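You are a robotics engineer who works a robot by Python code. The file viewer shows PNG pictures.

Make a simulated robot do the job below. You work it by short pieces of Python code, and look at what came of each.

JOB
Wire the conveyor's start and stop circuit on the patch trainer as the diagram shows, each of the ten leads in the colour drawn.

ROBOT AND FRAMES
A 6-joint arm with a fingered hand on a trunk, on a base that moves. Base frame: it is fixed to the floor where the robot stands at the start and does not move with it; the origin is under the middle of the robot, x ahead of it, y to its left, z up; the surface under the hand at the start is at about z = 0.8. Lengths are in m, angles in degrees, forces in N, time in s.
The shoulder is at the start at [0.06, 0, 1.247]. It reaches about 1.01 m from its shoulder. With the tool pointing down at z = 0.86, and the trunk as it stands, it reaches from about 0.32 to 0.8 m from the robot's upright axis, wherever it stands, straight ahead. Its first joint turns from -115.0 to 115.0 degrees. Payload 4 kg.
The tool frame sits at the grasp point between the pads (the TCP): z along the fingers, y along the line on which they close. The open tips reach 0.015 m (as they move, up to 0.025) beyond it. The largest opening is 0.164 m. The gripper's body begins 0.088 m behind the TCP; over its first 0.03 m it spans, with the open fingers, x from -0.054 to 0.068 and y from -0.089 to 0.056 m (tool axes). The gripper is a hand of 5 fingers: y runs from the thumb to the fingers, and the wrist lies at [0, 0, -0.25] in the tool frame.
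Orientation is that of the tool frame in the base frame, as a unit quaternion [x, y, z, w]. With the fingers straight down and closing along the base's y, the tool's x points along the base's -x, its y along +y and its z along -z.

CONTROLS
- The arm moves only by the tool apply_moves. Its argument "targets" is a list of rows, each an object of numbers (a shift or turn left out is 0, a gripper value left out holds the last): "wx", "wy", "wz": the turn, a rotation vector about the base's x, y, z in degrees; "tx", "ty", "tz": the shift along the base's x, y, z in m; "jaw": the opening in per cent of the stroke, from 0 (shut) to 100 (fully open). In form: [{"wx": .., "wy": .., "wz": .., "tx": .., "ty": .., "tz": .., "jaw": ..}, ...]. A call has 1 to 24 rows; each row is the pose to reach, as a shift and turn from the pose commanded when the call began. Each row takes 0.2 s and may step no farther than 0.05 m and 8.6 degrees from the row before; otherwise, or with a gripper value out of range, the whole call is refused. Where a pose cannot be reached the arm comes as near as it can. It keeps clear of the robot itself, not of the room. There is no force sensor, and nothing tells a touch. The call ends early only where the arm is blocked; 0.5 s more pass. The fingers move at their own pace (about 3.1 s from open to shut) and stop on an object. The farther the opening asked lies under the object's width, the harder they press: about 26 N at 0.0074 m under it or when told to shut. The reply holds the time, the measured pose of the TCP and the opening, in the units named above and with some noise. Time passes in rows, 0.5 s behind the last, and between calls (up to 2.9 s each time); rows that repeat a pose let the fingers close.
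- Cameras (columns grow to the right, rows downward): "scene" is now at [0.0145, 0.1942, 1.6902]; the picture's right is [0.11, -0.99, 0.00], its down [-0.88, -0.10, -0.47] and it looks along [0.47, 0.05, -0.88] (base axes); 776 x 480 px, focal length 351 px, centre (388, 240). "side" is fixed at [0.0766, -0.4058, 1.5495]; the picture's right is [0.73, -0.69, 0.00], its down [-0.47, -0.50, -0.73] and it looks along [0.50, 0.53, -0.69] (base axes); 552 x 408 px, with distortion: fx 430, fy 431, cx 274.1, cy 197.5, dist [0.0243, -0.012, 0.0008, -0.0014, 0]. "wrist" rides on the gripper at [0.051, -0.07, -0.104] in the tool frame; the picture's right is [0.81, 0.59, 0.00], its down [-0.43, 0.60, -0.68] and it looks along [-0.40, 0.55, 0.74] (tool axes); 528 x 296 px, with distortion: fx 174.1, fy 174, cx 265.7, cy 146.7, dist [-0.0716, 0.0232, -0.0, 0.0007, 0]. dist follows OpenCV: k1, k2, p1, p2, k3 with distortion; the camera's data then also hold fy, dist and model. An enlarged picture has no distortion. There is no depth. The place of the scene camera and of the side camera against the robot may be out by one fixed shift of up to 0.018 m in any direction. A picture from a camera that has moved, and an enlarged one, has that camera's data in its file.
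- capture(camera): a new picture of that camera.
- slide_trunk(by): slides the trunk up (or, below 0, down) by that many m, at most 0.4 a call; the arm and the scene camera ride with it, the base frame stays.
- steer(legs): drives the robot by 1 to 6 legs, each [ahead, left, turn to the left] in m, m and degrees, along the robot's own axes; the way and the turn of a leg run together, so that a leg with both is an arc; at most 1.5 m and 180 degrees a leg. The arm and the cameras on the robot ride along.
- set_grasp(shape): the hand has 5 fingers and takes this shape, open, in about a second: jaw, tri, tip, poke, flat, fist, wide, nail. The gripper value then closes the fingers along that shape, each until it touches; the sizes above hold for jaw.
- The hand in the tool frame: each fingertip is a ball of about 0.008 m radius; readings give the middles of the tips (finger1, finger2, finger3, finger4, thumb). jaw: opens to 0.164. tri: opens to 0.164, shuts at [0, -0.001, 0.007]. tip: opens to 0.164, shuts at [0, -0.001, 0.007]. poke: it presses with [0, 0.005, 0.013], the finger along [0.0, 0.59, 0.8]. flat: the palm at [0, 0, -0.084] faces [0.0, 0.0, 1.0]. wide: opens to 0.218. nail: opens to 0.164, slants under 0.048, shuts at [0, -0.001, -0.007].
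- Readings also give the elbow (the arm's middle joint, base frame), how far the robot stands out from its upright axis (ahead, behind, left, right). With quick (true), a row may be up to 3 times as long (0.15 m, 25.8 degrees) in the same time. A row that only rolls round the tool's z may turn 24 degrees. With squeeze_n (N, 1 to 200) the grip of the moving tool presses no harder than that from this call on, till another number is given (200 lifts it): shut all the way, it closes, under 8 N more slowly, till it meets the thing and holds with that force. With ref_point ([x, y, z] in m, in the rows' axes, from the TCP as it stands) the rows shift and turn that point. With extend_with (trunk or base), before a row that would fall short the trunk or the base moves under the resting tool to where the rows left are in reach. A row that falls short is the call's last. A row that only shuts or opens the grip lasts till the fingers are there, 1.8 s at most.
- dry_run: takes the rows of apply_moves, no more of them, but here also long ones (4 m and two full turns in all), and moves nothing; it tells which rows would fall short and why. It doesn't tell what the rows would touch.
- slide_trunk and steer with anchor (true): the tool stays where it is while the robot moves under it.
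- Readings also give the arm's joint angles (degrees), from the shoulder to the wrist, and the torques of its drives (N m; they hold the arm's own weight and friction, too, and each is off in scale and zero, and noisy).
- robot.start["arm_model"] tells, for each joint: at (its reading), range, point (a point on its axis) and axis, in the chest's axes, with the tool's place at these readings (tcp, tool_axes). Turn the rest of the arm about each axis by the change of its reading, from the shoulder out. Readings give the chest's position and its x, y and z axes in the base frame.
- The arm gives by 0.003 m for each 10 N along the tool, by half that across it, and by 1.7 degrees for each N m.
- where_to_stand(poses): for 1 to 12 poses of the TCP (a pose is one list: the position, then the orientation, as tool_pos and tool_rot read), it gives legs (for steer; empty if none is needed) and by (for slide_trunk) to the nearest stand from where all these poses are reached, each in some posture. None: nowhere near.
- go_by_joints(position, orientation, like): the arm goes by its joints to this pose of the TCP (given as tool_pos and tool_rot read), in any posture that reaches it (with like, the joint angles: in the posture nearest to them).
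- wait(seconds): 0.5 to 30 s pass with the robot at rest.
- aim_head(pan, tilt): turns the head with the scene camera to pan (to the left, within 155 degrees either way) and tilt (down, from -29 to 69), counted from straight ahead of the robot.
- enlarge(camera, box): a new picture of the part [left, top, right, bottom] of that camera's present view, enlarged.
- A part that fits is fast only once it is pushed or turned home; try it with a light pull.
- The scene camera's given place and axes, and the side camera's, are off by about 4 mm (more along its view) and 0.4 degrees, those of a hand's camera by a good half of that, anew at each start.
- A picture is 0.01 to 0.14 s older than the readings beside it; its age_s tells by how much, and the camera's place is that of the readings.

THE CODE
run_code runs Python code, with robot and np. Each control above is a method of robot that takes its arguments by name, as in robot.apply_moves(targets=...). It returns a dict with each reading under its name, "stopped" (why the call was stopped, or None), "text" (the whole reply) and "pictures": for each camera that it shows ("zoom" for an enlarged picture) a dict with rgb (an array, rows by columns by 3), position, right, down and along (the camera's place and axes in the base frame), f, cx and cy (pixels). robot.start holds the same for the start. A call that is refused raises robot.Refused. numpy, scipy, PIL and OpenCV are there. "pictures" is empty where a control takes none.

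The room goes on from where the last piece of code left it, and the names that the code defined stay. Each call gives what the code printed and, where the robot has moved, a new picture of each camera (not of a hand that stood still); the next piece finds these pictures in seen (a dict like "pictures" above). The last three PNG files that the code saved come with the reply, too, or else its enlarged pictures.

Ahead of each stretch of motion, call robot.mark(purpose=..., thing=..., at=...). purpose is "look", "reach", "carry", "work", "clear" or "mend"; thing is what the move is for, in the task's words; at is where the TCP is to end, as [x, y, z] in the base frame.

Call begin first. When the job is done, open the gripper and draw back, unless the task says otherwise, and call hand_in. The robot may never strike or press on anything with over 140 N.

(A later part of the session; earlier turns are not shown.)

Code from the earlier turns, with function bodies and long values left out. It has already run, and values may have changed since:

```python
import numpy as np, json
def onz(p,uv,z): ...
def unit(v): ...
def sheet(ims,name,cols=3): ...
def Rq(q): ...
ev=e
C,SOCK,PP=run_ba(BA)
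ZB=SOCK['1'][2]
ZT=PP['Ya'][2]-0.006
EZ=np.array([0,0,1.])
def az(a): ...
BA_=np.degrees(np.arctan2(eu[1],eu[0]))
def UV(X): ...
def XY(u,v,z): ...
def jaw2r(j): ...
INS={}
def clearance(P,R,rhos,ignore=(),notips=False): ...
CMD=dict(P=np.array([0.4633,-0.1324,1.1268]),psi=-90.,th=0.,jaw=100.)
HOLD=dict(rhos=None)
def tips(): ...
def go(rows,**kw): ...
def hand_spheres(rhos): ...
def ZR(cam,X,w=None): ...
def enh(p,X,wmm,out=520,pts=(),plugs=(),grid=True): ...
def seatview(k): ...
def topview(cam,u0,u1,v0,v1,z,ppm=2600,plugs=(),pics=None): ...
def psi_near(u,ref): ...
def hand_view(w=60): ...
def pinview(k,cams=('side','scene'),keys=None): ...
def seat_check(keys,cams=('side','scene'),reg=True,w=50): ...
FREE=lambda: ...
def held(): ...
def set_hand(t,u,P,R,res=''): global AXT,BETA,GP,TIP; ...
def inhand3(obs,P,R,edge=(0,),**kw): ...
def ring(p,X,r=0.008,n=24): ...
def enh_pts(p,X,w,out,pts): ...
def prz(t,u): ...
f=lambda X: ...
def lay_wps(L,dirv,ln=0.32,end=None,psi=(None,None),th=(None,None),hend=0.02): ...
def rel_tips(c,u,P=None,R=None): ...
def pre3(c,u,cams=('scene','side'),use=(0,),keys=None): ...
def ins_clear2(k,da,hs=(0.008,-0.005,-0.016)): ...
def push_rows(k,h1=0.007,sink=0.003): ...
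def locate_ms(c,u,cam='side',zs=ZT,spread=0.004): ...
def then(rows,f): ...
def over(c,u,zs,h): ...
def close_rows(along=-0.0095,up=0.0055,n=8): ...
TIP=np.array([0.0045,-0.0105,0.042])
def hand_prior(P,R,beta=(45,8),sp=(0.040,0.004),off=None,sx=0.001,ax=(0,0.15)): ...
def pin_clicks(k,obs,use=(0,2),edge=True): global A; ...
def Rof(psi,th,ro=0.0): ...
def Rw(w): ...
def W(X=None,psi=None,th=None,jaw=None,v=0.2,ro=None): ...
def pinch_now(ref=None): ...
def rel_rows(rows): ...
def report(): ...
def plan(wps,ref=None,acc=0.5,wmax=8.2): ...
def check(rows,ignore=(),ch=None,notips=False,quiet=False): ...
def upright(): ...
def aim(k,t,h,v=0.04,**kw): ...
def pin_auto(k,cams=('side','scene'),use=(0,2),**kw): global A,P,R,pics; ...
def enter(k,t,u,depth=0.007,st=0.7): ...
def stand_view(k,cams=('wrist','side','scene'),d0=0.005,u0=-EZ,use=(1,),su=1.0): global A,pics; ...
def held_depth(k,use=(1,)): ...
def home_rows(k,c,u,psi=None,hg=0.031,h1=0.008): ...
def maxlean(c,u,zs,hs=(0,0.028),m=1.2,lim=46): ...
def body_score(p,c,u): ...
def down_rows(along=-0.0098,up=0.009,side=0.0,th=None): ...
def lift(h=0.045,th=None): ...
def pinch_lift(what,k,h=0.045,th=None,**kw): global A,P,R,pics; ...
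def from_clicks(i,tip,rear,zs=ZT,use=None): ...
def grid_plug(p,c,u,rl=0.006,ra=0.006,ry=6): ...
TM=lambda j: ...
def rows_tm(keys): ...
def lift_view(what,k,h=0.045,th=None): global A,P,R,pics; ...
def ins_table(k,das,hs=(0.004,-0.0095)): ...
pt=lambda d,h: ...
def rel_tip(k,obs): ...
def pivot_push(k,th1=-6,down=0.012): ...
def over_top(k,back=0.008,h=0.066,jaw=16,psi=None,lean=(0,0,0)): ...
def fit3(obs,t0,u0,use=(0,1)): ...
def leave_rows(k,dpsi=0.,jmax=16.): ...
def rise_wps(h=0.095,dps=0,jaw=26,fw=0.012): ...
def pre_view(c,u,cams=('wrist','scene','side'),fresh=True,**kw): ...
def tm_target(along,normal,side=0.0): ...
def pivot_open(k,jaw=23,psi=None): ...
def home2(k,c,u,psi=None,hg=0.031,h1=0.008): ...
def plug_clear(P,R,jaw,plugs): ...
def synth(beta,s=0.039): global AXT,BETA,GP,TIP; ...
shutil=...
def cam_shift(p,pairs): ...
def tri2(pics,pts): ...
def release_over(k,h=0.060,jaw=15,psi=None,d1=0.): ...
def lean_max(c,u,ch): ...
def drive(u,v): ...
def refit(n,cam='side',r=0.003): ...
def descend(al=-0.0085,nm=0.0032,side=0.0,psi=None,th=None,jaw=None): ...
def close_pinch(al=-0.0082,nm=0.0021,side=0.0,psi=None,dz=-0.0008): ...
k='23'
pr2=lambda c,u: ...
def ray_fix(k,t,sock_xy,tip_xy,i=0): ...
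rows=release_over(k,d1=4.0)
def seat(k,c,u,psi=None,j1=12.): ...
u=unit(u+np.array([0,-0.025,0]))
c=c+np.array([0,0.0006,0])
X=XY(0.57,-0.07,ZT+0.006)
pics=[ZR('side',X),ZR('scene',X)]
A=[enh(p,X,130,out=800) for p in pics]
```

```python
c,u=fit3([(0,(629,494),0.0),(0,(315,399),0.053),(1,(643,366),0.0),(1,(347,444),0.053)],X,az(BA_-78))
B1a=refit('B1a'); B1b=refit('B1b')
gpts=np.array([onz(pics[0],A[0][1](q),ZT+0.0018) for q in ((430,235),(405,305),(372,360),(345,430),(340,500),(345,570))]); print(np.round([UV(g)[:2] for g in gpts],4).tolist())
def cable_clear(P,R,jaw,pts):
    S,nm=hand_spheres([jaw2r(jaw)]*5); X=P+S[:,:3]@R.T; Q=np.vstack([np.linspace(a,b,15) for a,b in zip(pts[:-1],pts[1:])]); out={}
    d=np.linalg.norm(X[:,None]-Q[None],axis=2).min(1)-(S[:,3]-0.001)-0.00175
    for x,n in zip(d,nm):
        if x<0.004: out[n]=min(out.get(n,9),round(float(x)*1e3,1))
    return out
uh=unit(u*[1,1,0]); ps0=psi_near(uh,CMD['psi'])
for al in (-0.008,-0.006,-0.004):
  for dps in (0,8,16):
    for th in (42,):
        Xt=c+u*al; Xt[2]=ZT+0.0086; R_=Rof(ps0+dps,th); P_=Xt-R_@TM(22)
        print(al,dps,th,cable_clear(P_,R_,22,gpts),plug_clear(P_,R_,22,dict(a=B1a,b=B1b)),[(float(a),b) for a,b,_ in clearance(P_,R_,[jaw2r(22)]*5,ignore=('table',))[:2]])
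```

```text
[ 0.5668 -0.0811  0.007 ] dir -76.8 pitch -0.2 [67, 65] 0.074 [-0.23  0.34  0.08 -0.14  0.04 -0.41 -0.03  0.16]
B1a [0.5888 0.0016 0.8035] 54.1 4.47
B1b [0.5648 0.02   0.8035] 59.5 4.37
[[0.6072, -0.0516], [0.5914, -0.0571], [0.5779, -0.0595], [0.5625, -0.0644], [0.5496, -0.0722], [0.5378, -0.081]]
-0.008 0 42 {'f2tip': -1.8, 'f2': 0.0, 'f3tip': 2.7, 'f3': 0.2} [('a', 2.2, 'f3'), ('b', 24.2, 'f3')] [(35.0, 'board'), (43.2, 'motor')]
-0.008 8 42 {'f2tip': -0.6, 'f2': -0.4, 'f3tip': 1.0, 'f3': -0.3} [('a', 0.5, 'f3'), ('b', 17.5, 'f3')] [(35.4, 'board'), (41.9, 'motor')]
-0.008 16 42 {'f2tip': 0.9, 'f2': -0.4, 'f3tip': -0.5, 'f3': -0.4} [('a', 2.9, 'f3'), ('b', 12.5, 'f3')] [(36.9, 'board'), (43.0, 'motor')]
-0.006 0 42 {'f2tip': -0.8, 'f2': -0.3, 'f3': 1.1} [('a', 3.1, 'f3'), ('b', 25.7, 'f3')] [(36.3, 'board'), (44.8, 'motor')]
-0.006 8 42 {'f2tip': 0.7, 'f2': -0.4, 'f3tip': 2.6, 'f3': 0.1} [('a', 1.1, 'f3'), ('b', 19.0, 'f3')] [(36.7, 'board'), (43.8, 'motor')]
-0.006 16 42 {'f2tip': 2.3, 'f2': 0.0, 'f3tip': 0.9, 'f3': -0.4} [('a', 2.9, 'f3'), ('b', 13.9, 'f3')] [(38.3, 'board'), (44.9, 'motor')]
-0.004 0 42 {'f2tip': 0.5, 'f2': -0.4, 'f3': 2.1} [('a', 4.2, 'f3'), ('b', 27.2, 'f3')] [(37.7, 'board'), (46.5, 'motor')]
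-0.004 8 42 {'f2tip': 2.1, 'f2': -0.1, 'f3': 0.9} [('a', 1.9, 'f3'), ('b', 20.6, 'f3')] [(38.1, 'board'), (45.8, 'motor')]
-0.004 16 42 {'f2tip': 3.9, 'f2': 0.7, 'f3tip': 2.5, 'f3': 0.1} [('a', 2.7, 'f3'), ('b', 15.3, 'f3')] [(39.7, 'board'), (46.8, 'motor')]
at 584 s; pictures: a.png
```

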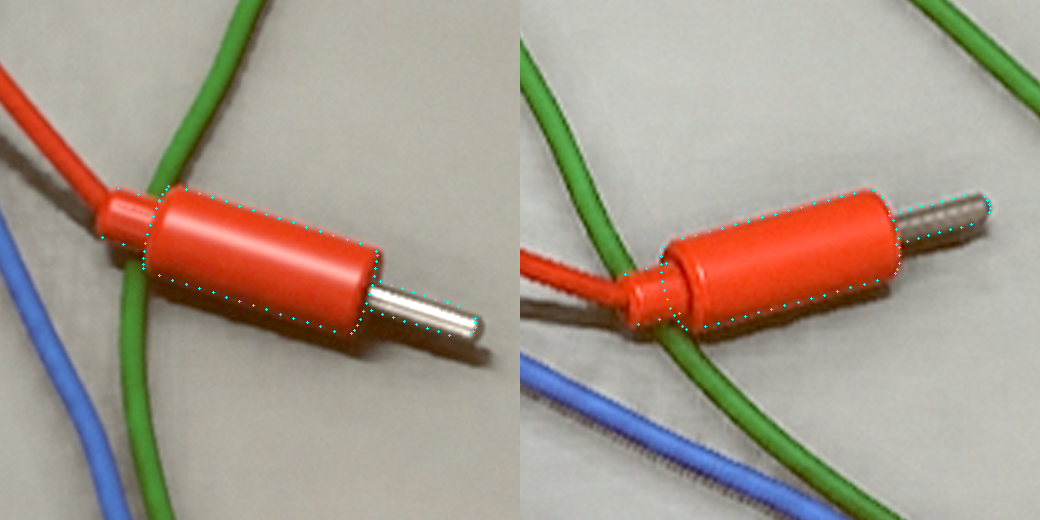

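```python
c[2]=ZT+0.0066; u=unit(uh-EZ*0.03); ps=ps0+9
r1=leave_rows(k,0,16); Xh=c-uh*0.005+EZ*0.029
rows=then(r1,lambda:plan(rise_wps(h=0.095,jaw=22,fw=0.0)+[W(XY(0.53,0.03,ZB+0.125),psi=(CMD['psi']+ps)/2,th=20,jaw=23,v=0.2),W(Xh+EZ*0.05+ev*0.006,psi=ps,th=39,v=0.16),W(Xh,th=43,v=0.1)]))
if check(rows):
    robot.mark(purpose='clear',thing='red plug in socket 23',at=[float(x) for x in rows[8]['P']]); go(rows[:9])
    robot.mark(purpose='reach',thing='second plug of this red lead',at=[float(x) for x in rows[-1]['P']]); go(rows[9:])
    seat_check(['23','A1t']); shutil.copy('a.png','b.png'); c2,u2=pre_view(c,u,fresh=False)
```

```text
20 rows; joints [-37.  18. 118. -76.  29. -63.] [-24.  41. 122.   0.  49. -29.] jump 10 OK | nearest [(-8.7, 'plug 23', 'f4tip', 0), (4.2, 'board', 'f1tip', 0), (7.2, 'plug A1t', 'f2', 3)]
t 586.4 err mm [ 1.9 -0.7 -0.8] deg [ 0.2 -0.2 -0.1] width 0.0382 q [-35.  17. 121.  -4.  43. -60.] stopped None
t 589.0 err mm [ 1.3 -0.8 -0.7] deg [ 0.3  0.  -0.1] width 0.0382 q [-25.  40. 120. -76.  44. -30.] stopped None
true-cmd [3.4 1.6 1.4] plug moved [4.1 3.6 0.1] -0.5 score 4.28 | tips along/left/normal [[-2.2, -16.5, 30.0], [-6.2, 14.2, 30.3]] heights [36.7 37.1]
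at 589 s; pictures: scene, wrist, side, b.png, a.png
```

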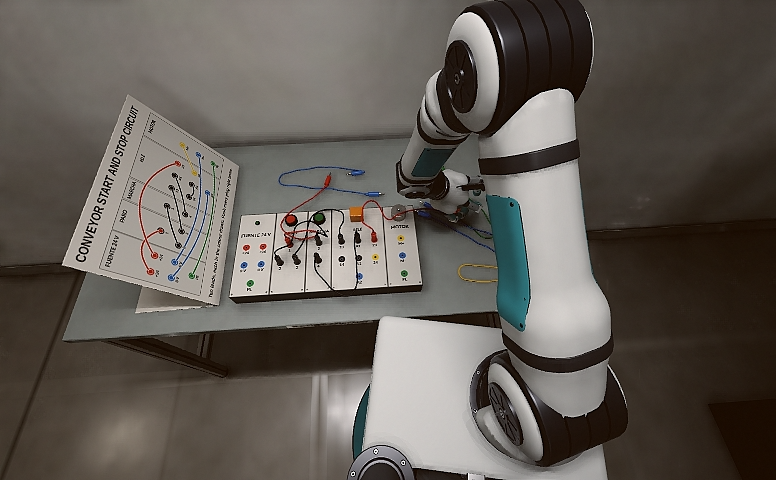

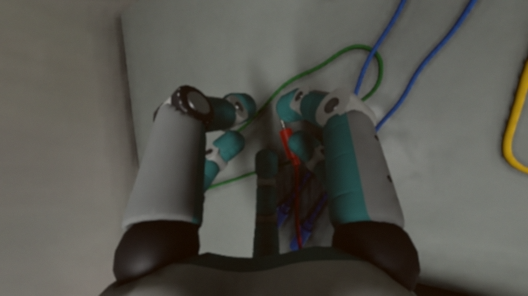

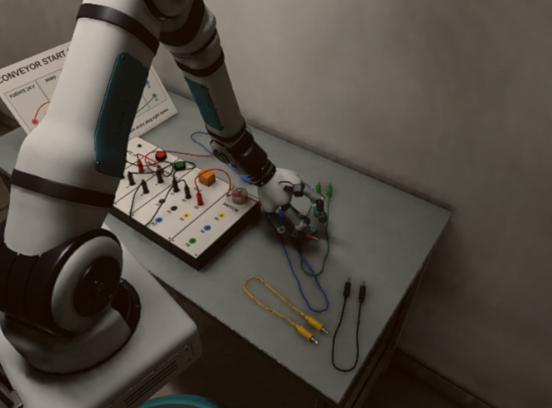

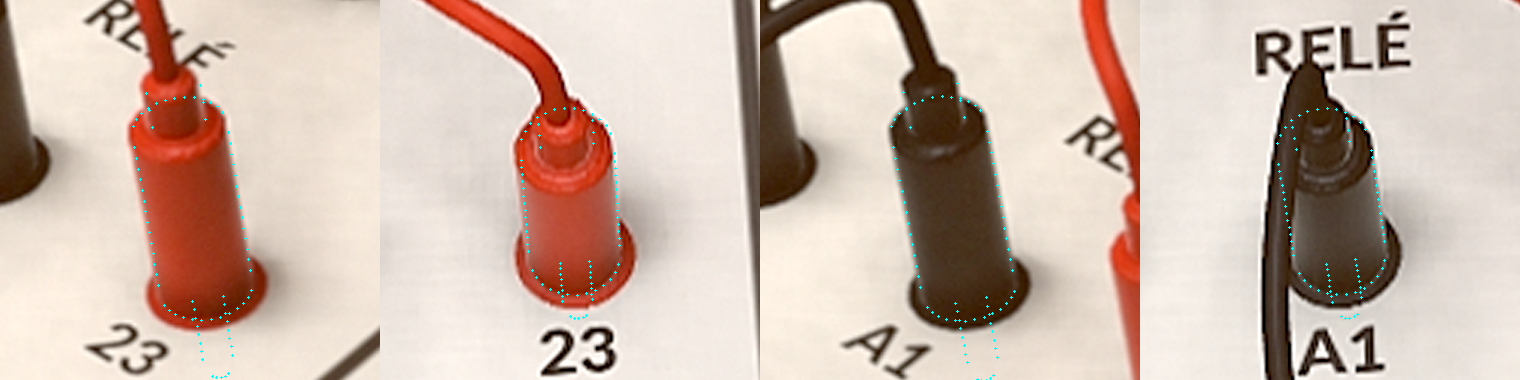

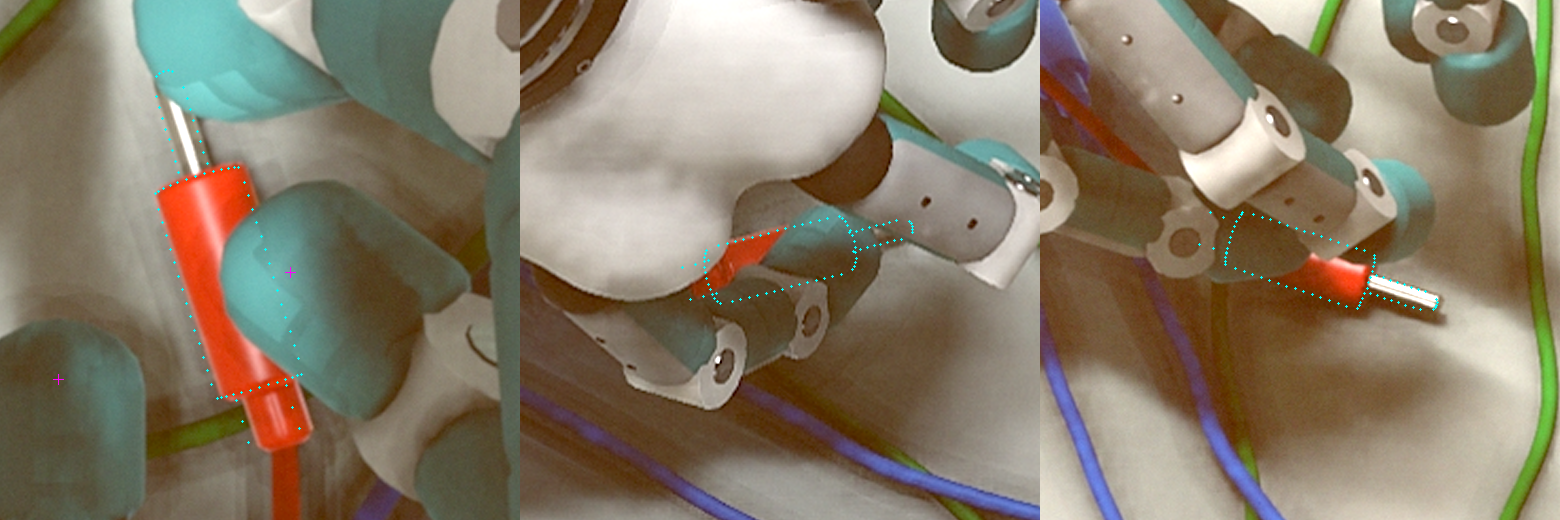

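```python
rows=descend(al=-0.0058,nm=0.0026)
if check(rows):
    go(rows); tips(); c2,u2=pre_view(c2,u2)
```

```text
4 rows; joints [-25.  42. 117. -78.  44. -28.] [-25.  45. 118. -77.  44. -26.] jump 2 OK | nearest [(-1.3, 'table', 'f2tip', 3), (33.7, 'board', 'palm', 3), (41.0, 'motor', 'palm', 3)]
t 590.2 err mm [ 1.4 -1.6  0.2] deg [ 0.5  0.1 -0.1] width 0.0382 q [-25.  44. 118. -78.  43. -26.] stopped None
tips mm [[24.9, -7.6, 5.7], [15.4, 21.3, 6.2], [-15.7, 20.8, 6.6], [-24.7, -7.6, 6.4], [-0.2, -26.3, 6.2]]
true-cmd [1.8 1.4 1.8] plug moved [-1.6 -1.4 -0. ] -1.5 score 5.0 | tips along/left/normal [[-4.2, -15.1, 3.2], [-9.5, 15.5, 3.2]] heights [ 9.9 10.1]
at 590 s; pictures: scene, wrist, side, a.png
```

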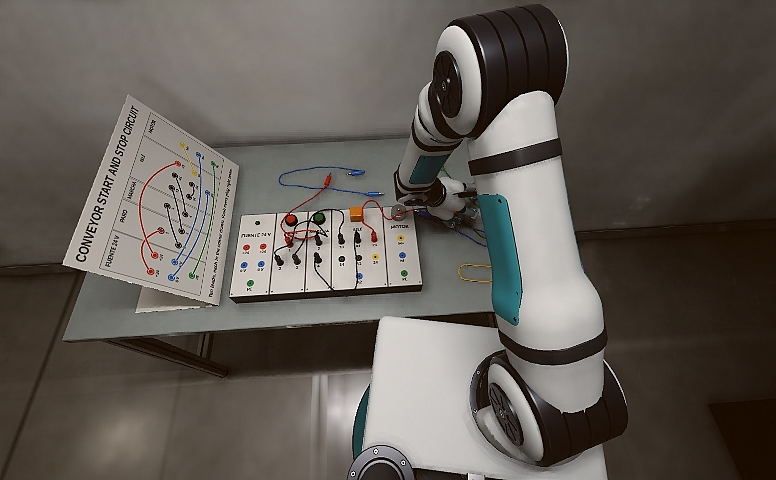

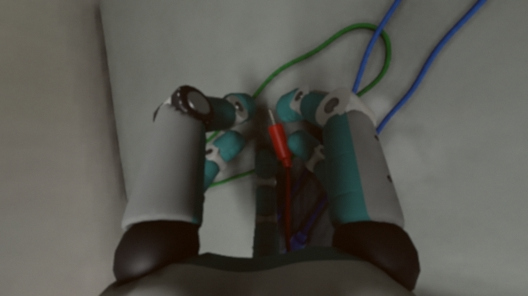

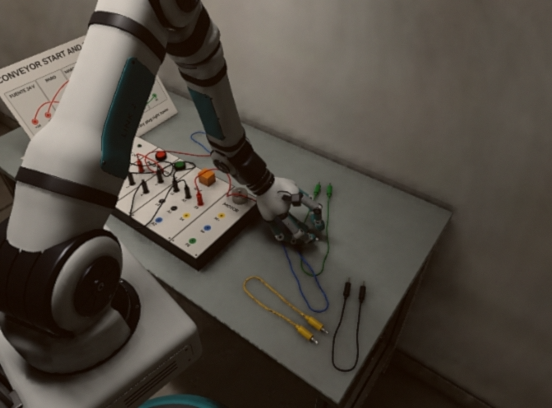

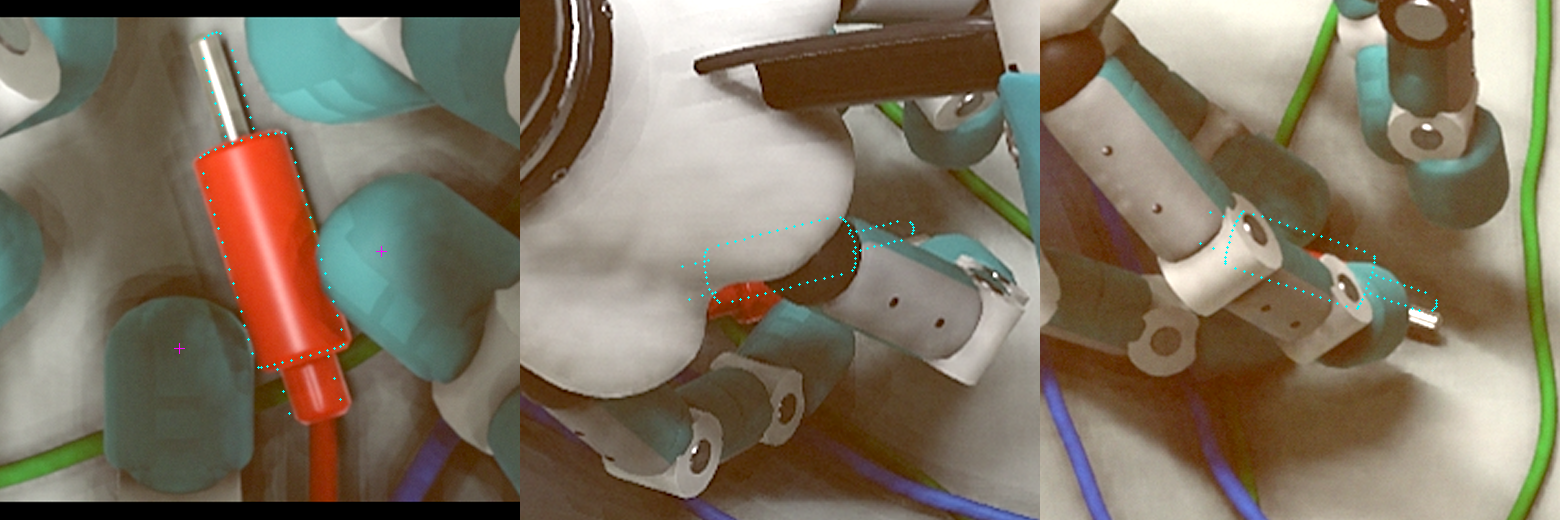

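```python
rows=close_pinch(al=-0.0066,nm=0.0022,dz=-0.0005,psi=CMD['psi']-2)
if check(rows):
    go(rows,squeeze_n=10); T=tips()
    if T[1][0]-T[2][0]>0.022: lift_view('red plug','24R',h=0.055,th=38)
    else: A,pics,P,R=hand_view()
```

```text
6 rows; joints [-27.  46. 116. -76.  44. -26.] [-26.  47. 116. -76.  44. -25.] jump 2 OK | nearest [(-2.8, 'table', 'f2tip', 4), (20.9, 'board', 'palm', 4), (31.4, 'motor', 'palm', 4)]
t 592.0 err mm [ 1.2 -1.3  0.6] deg [0.2 0.2 0.1] width 0.0193 q [-26.  46. 116. -76.  44. -26.] stopped None
tips mm [[9.9, -4.1, 1.9], [10.6, 8.3, 4.2], [-11.8, 8.1, 4.2], [-8.0, -3.7, 2.3], [0.2, -11.2, 3.2]]
tips mm [[9.9, -4.1, 1.9], [10.6, 8.3, 4.2], [-11.8, 8.1, 4.2], [-8.0, -3.7, 2.3], [0.2, -11.2, 3.2]]
t 593.2 err mm [ 1.3 -0.9 -0.8] deg [0.2 0.1 0.3] width 0.0181 q [-24.  36. 120. -67.  41. -38.] stopped None
tips mm [[8.9, -4.6, 2.7], [10.6, 8.3, 4.2], [-12.0, 8.9, 5.4], [-8.0, -3.7, 2.3], [-0.1, -11.6, 4.1]]
at 594 s; pictures: scene, wrist, side, a.png
```

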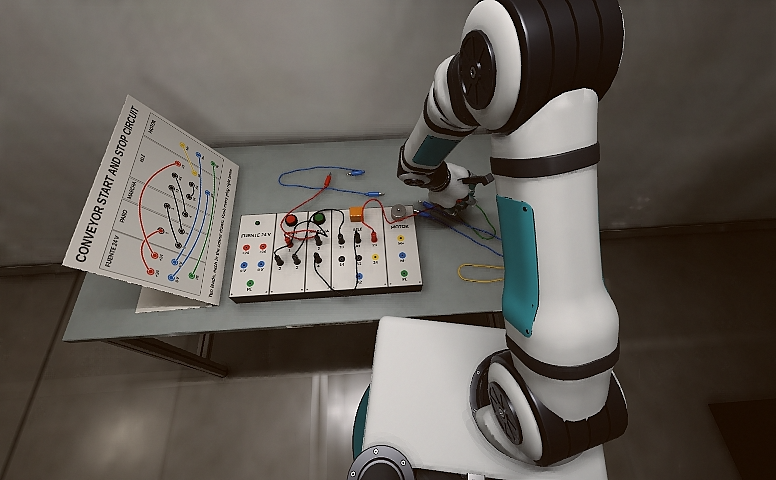

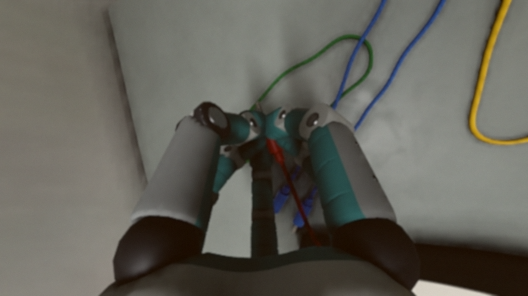

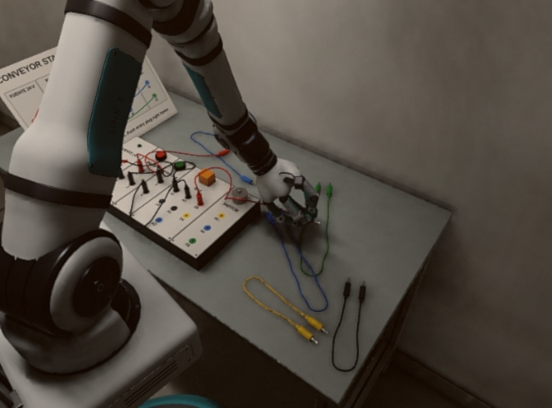

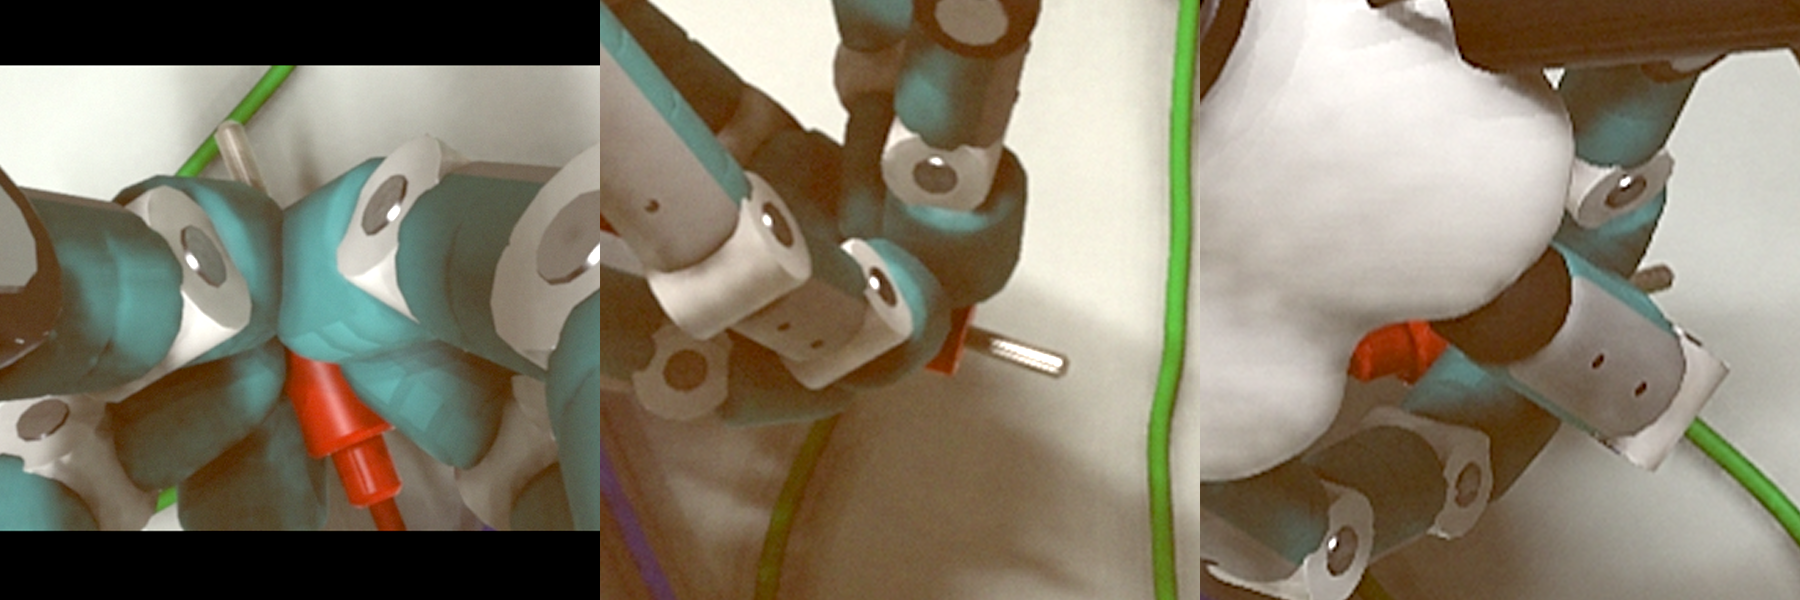

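```python
t,u=inhand3([(0,(229,129),0.0),(0,(375,493),0.053)],P,R,edge=(),beta=(50,5),sp=(0.0372,0.002),ax=(0.08,0.1))
k='24R'; S_=SOCK[k]; us,vs,_=UV(S_); o=upright(); print(o); ins_table(k,range(-40,-9,5),hs=(0.004,-0.007))
```

```text
tip [  1.4 -15.3  32.8] axis [ 0.073 -0.726  0.684] beta 46.7 pinch from tip 36.6 off axis 4.0 thumb behind tip 22.4 [-0.   -0.02  0.02 -0.    0.15 -0.08 -0.01 -0.06 -0.13]
{'th': np.float64(-46.68495876155688), 'ro': 4.180882100940838}
-40 [(-7.2, 'card', 'cam'), (3.6, 'board', 'f5'), (30.7, 'plug 2L', 'f4')] 16.8 [[71, -45, 74, 129], [79, -34, 62, 121], [84, -19, 53, 107], [86, 0, 49, 89]]
-35 [(-1.1, 'card', 'cam'), (3.6, 'board', 'f5'), (26.1, 'plug 2L', 'f4')] 15.7 [[76, -48, 70, 129], [82, -36, 59, 119], [85, -20, 51, 103], [86, 0, 49, 83]]
-30 [(3.6, 'board', 'f5'), (5.9, 'card', 'cam'), (21.4, 'plug 2L', 'f4')] 15.1 [[80, -51, 66, 128], [85, -38, 56, 116], [86, -20, 50, 99], [85, 0, 49, 79]]
-25 [(3.6, 'board', 'f5'), (13.7, 'card', 'cam'), (16.8, 'plug 2L', 'f4')] 15.2 [[85, -55, 63, 128], [88, -40, 53, 114], [88, -21, 48, 95], [85, 0, 49, 74]]
-20 [(3.6, 'board', 'f5'), (11.6, 'plug 2L', 'f4'), (22.2, 'card', 'cam')] 16.0 [[89, -58, 59, 128], [90, -42, 49, 112], [89, -22, 46, 90], [85, 0, 49, 69]]
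-15 [(3.6, 'board', 'f5'), (6.3, 'plug 2L', 'f4'), (31.5, 'card', 'cam')] 17.3 [[93, -63, 55, 129], [93, -45, 46, 110], [90, -22, 44, 86], [84, 0, 50, 64]]
-10 [(1.2, 'plug 2L', 'f4'), (3.6, 'board', 'f5'), (35.8, 'plug 2R', 'f4')] 19.2 [[97, -67, 52, 129], [96, -47, 43, 108], [91, -22, 42, 81], [84, 0, 50, 59]]
at 594 s; pictures: none, as the robot has not moved
```

```python
ps=BA_+180-23-360
rows=plan([W(XY(0.54,-0.03,ZB+0.09),th=15,psi=-80,v=0.16),W(XY(0.485,0.13,ZB+0.18),th=-20,psi=-135,v=0.18),W(XY(0.53,0.30,ZB+0.155),th=-38,psi=-175,v=0.18),W(XY(0.552,0.405,ZB+0.078),psi=ps,th=-43,ro=o['ro'],v=0.14),W(XY(0.492,0.424,ZB+0.042),v=0.1,**o),W(S_+EZ*0.013,v=0.06)],ref=TIP)
if check(rows):
    go(rows); tips(); A,pics,P,R,t,u=pinview(k,keys=FREE())
    X=S_+EZ*0.03-ev*0.1; sheet([enh(ZR('side',X,170),X,380,out=800,pts=[S_])[0],enh(ZR('scene',X,170),X,380,out=800,pts=[S_])[0]],'b.png')
```

```text
30 rows; joints [-79.  -4.  84. -59.  22. -64.] [-21.  53. 134.  11.  62. 127.] jump 30 OK | nearest [(23.6, 'board', 'f5', 29), (23.7, 'plug 2L', 'f4', 29), (26.9, 'card', 'cam', 29)]
t 602.6 err mm [ 0.1 -1.5 -0.4] deg [-0.2  0.1 -0.2] width 0.018 q [-79.  52.  88. -55.  62. 127.] stopped None
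tips mm [[8.9, -4.6, 2.7], [10.6, 8.3, 4.2], [-12.0, 8.9, 5.4], [-8.0, -3.7, 2.3], [-0.1, -11.6, 4.1]]
wrist 24L(3.7,-2.0|8.3,48) 24R(3.7,-3.0|8.2,48) 0L(2.1,-2.5|8.3,48) PEL(0.8,-3.6|8.2,48)
 -> [ 0.13 -2.64 -0.33  0.23  0.15  0.07] rms 0.41
true-cmd [ 0.7 -0.4 -0.2] tip-socket [ 0.7  -0.71 12.81] axis [ 0.0001 -0.0054 -1.    ]
at 608 s; pictures: scene, wrist, side, a.png, b.png
```

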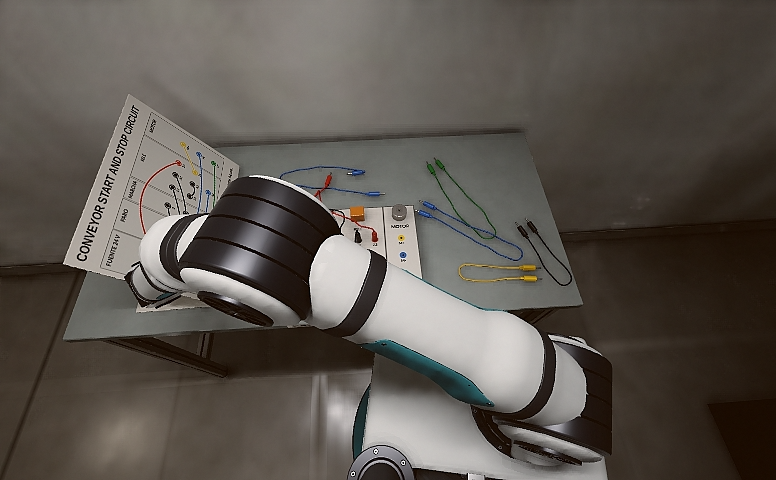

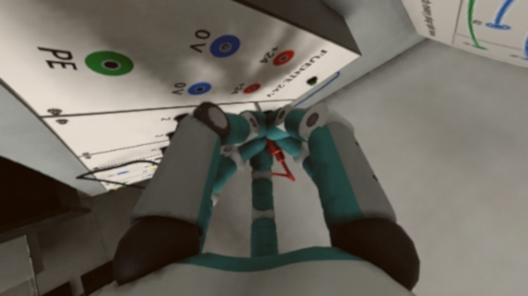

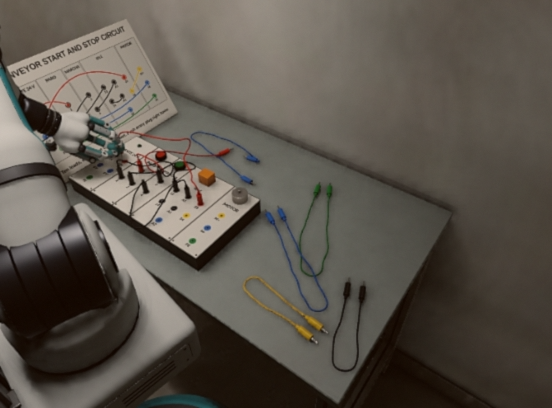

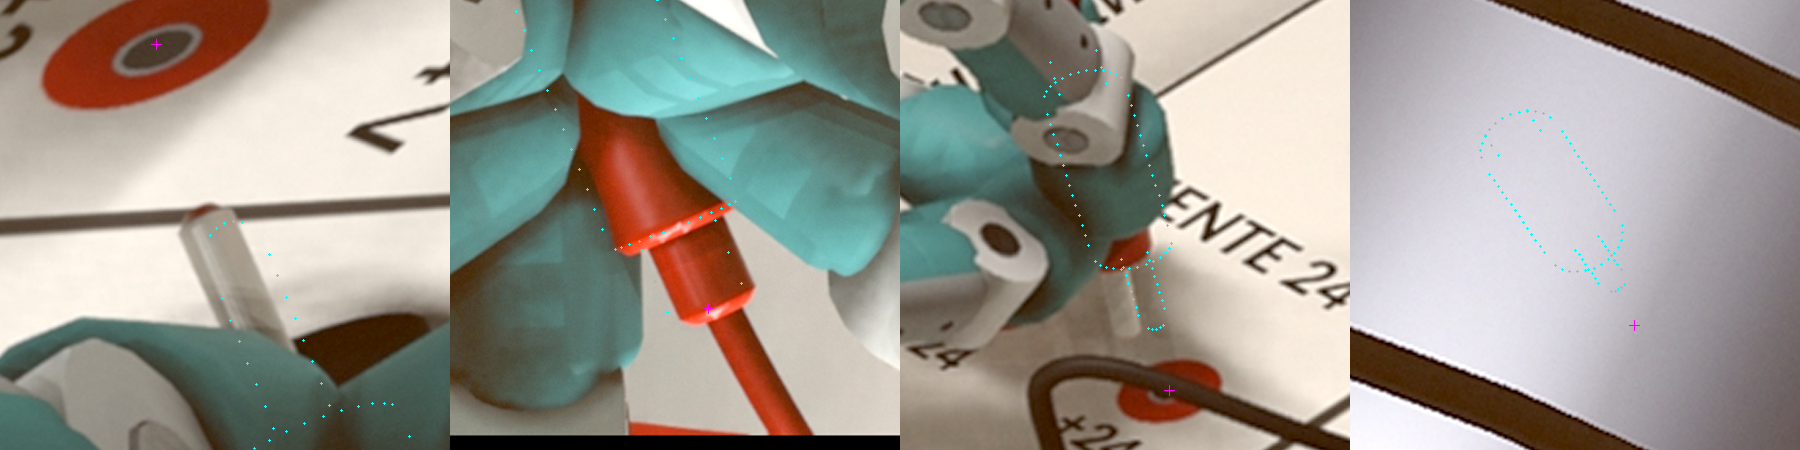

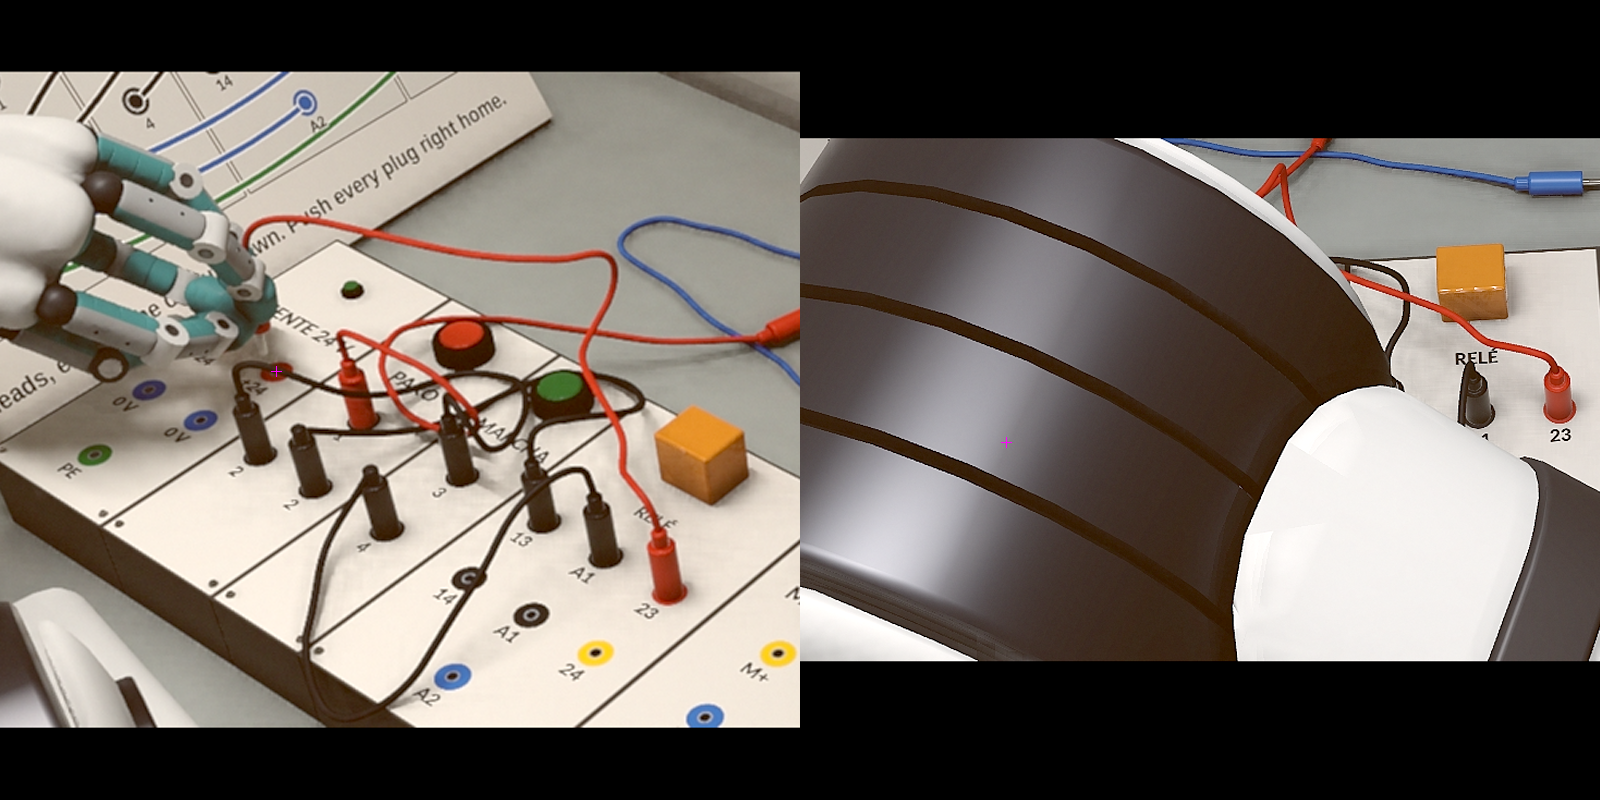

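```python
t,u=pin_clicks(k,[(0,(203,213),0.0),(1,(271,307),0.053),(2,(228,331),0.0)],use=(0,1,2))
```

```text
tip [  2.  -17.9  29.5] axis [ 0.06  -0.773  0.632] beta 50.8 pinch from tip 36.2 off axis 2.3 thumb behind tip 21.0 [ 0.13  0.11 -0.03 -0.05 -0.02  0.13 -0.08 -0.17  0.08 -0.19  0.08]
tip-socket [-3.3   0.88 13.1 ] [-0.072 -0.002 -0.997]
tip [  1.9 -18.   29.5] axis [ 0.058 -0.776  0.628] beta 51.0 pinch from tip 36.3 off axis 2.4 thumb behind tip 21.0 ([18, 22, 51], 0.131)
tip-socket [-3.39  0.78 13.04] axis [-0.077 -0.002 -0.997]
at 608 s; pictures: a.png
```

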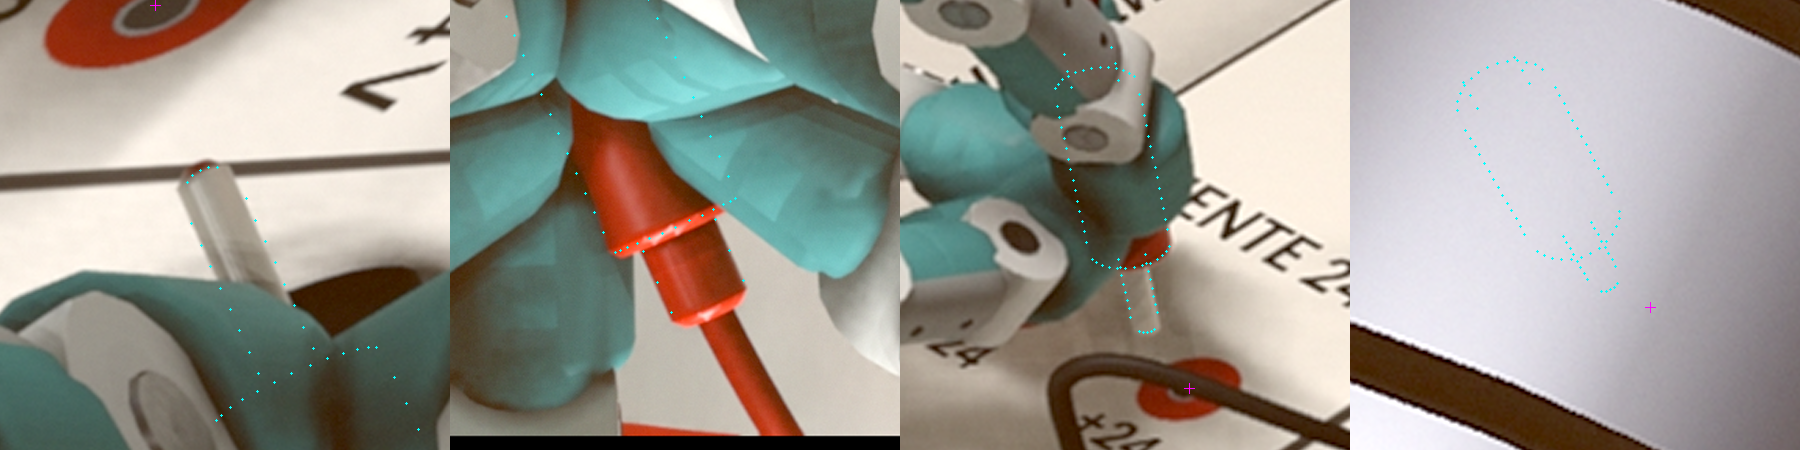

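```python
rows=aim(k,t,0.004,th=-47,ro=3.0,v=0.03)
if check(rows):
    go(rows); t,u=pin_auto(k,cams=('side',),use=(0,1,2))
```

```text
2 rows; joints [-79.  53.  88. -57.  60. 129.] [-79.  53.  88. -56.  61. 130.] jump 2 OK | nearest [(14.2, 'board', 'f5', 1), (15.7, 'plug 2L', 'f4', 1), (24.6, 'card', 'cam', 1)]
t 611.3 err mm [ 1.6 -0.8 -0.2] deg [-0.2 -0.1 -0.4] width 0.018 q [-79.  52.  88. -57.  61. 130.] stopped None
wrist 24L(4.4,-2.5|8.3,48) 24R(4.7,-4.1|8.3,48) 0L(2.3,-3.0|8.4,47) PEL(0.5,-4.2|8.3,48)
 -> [ 0.18 -2.64  0.    0.07  0.14  0.05] rms 0.22
true-cmd [ 1.3 -0.5  0.4] tip-socket [ 0.65 -0.07  4.63] axis [-0.0634  0.0159 -0.9979]
tip [  2.  -18.4  29.4] axis [ 0.062 -0.782  0.621] beta 51.6 pinch from tip 36.6 off axis 2.5 thumb behind tip 21.2 ([18, 26, 47], 0.167)
tip-socket [0.37 0.06 4.35] axis [-0.071  0.022 -0.997]
at 614 s; pictures: scene, wrist, side, a.png
```

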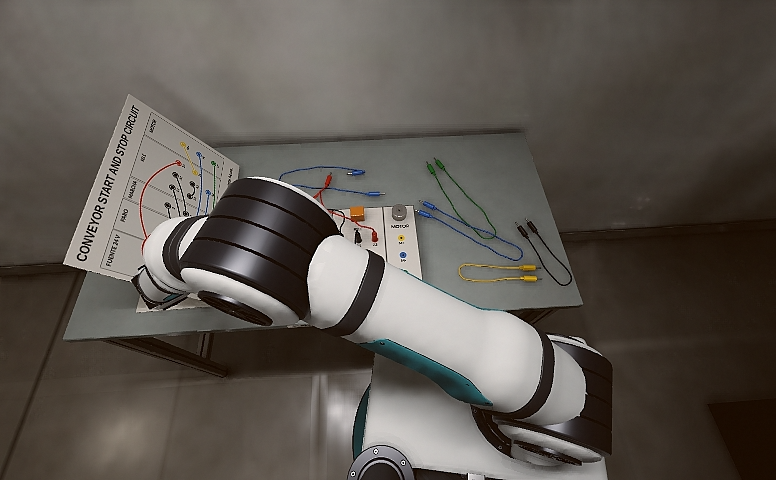

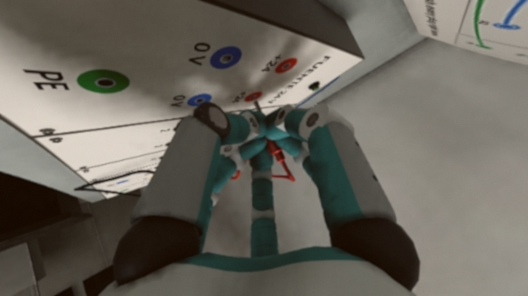

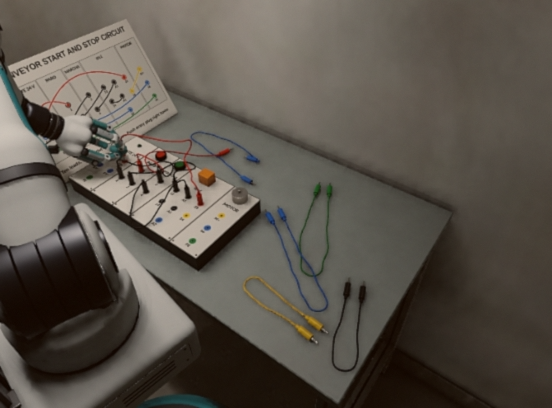

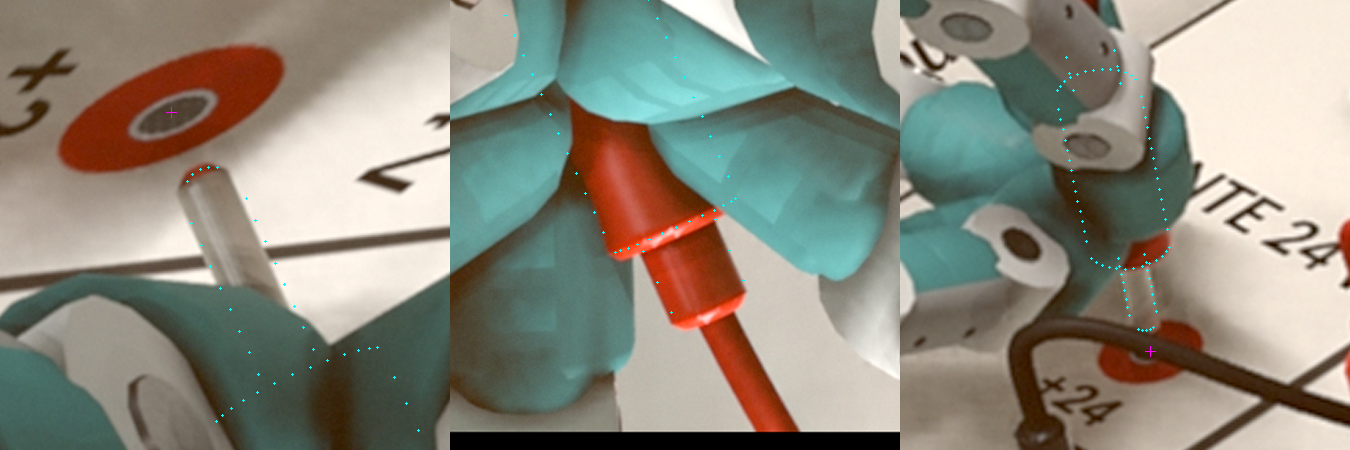

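```python
t=ray_fix(k,t,(173,116),(202,175))
rows=enter(k,t,u,depth=0.0066)
if check(rows):
    robot.mark(purpose='work',thing='red plug into socket 24R',at=[float(x) for x in rows[-1]['P']]); go(rows); tips()
    A,pics,P,R,t,u=pinview(k,keys=FREE(),cams=('side',))
```

```text
tip-socket uv [ 0.38 -0.03  4.39]
4 rows; joints [-79.  53.  88. -57.  60. 130.] [-79.  54.  88. -57.  60. 131.] jump 1 OK | nearest [(3.2, 'board', 'f5', 3), (12.6, 'plug 2L', 'f4', 2), (18.3, 'card', 'cam', 3)]
t 615.1 err mm [-0.1 -1.1  0.4] deg [-0.3 -0.3 -0.3] width 0.0176 q [-79.  54.  88. -57.  60. 130.] stopped None
tips mm [[8.4, -3.2, 2.5], [10.6, 8.3, 4.2], [-12.0, 8.9, 5.4], [-7.7, -1.7, 2.0], [-0.1, -11.6, 4.1]]
wrist 0L(5.6,-4.4|8.7,48)
 -> [-1.   -2.71 -0.93 -0.14  0.07  0.  ] rms 0.08
true-cmd [0.4 0.1 1. ] tip-socket [-2.83  1.2  -6.01] axis [-0.0717  0.0216 -0.9972]
at 618 s; pictures: scene, wrist, side, a.png
```

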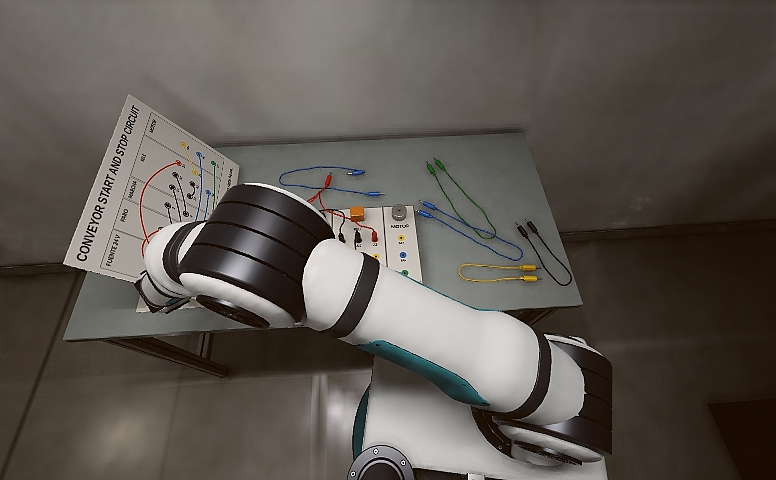

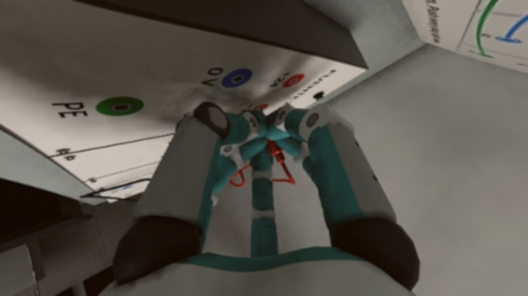

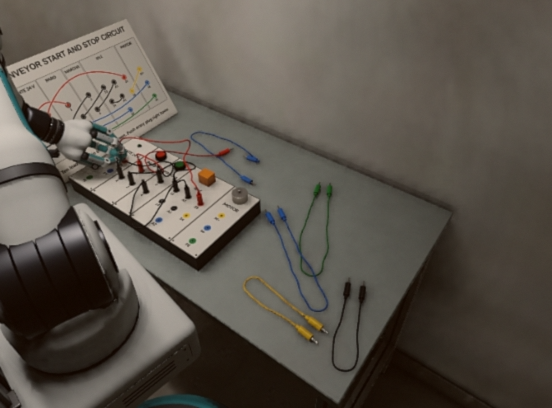

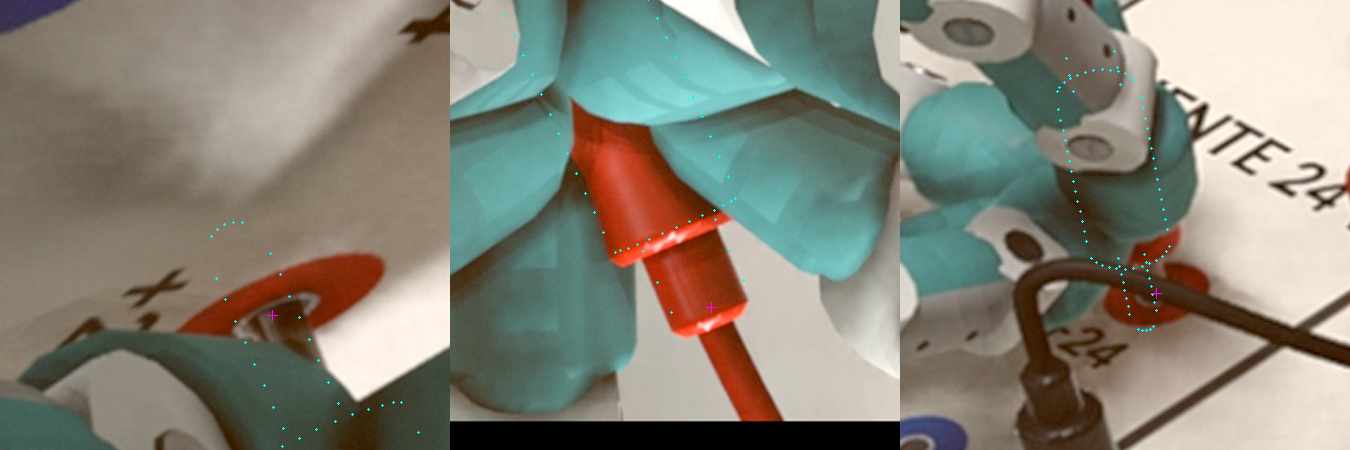

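```python
rows=release_over(k,d1=3.5)
if check(rows):
    go(rows); tips(); c,u=stand_view(k,use=(0,1),su=0.3,d0=0.006)
```

```text
10 rows; joints [-79.  42.  87. -56.  48.  73.] [-61.  54.  90.   0.  59. 130.] jump 10 OK | nearest [(2.9, 'board', 'f5', 0), (14.0, 'plug 2L', 'f4', 0), (18.5, 'card', 'cam', 0)]
t 622.7 err mm [1.  0.1 0.1] deg [-0.3  0.   0.1] width 0.024 q [-60.  43.  86.  -0.  51.  73.] stopped None
tips mm [[18.9, -5.9, 6.1], [11.7, 15.7, 7.1], [-12.0, 16.0, 6.7], [-18.8, -6.3, 6.0], [0.1, -19.3, 6.2]]
depth 7.3 axis [-0.053  0.028 -0.998] [40, 54] 0.087
at 623 s; pictures: scene, wrist, side, a.png
```

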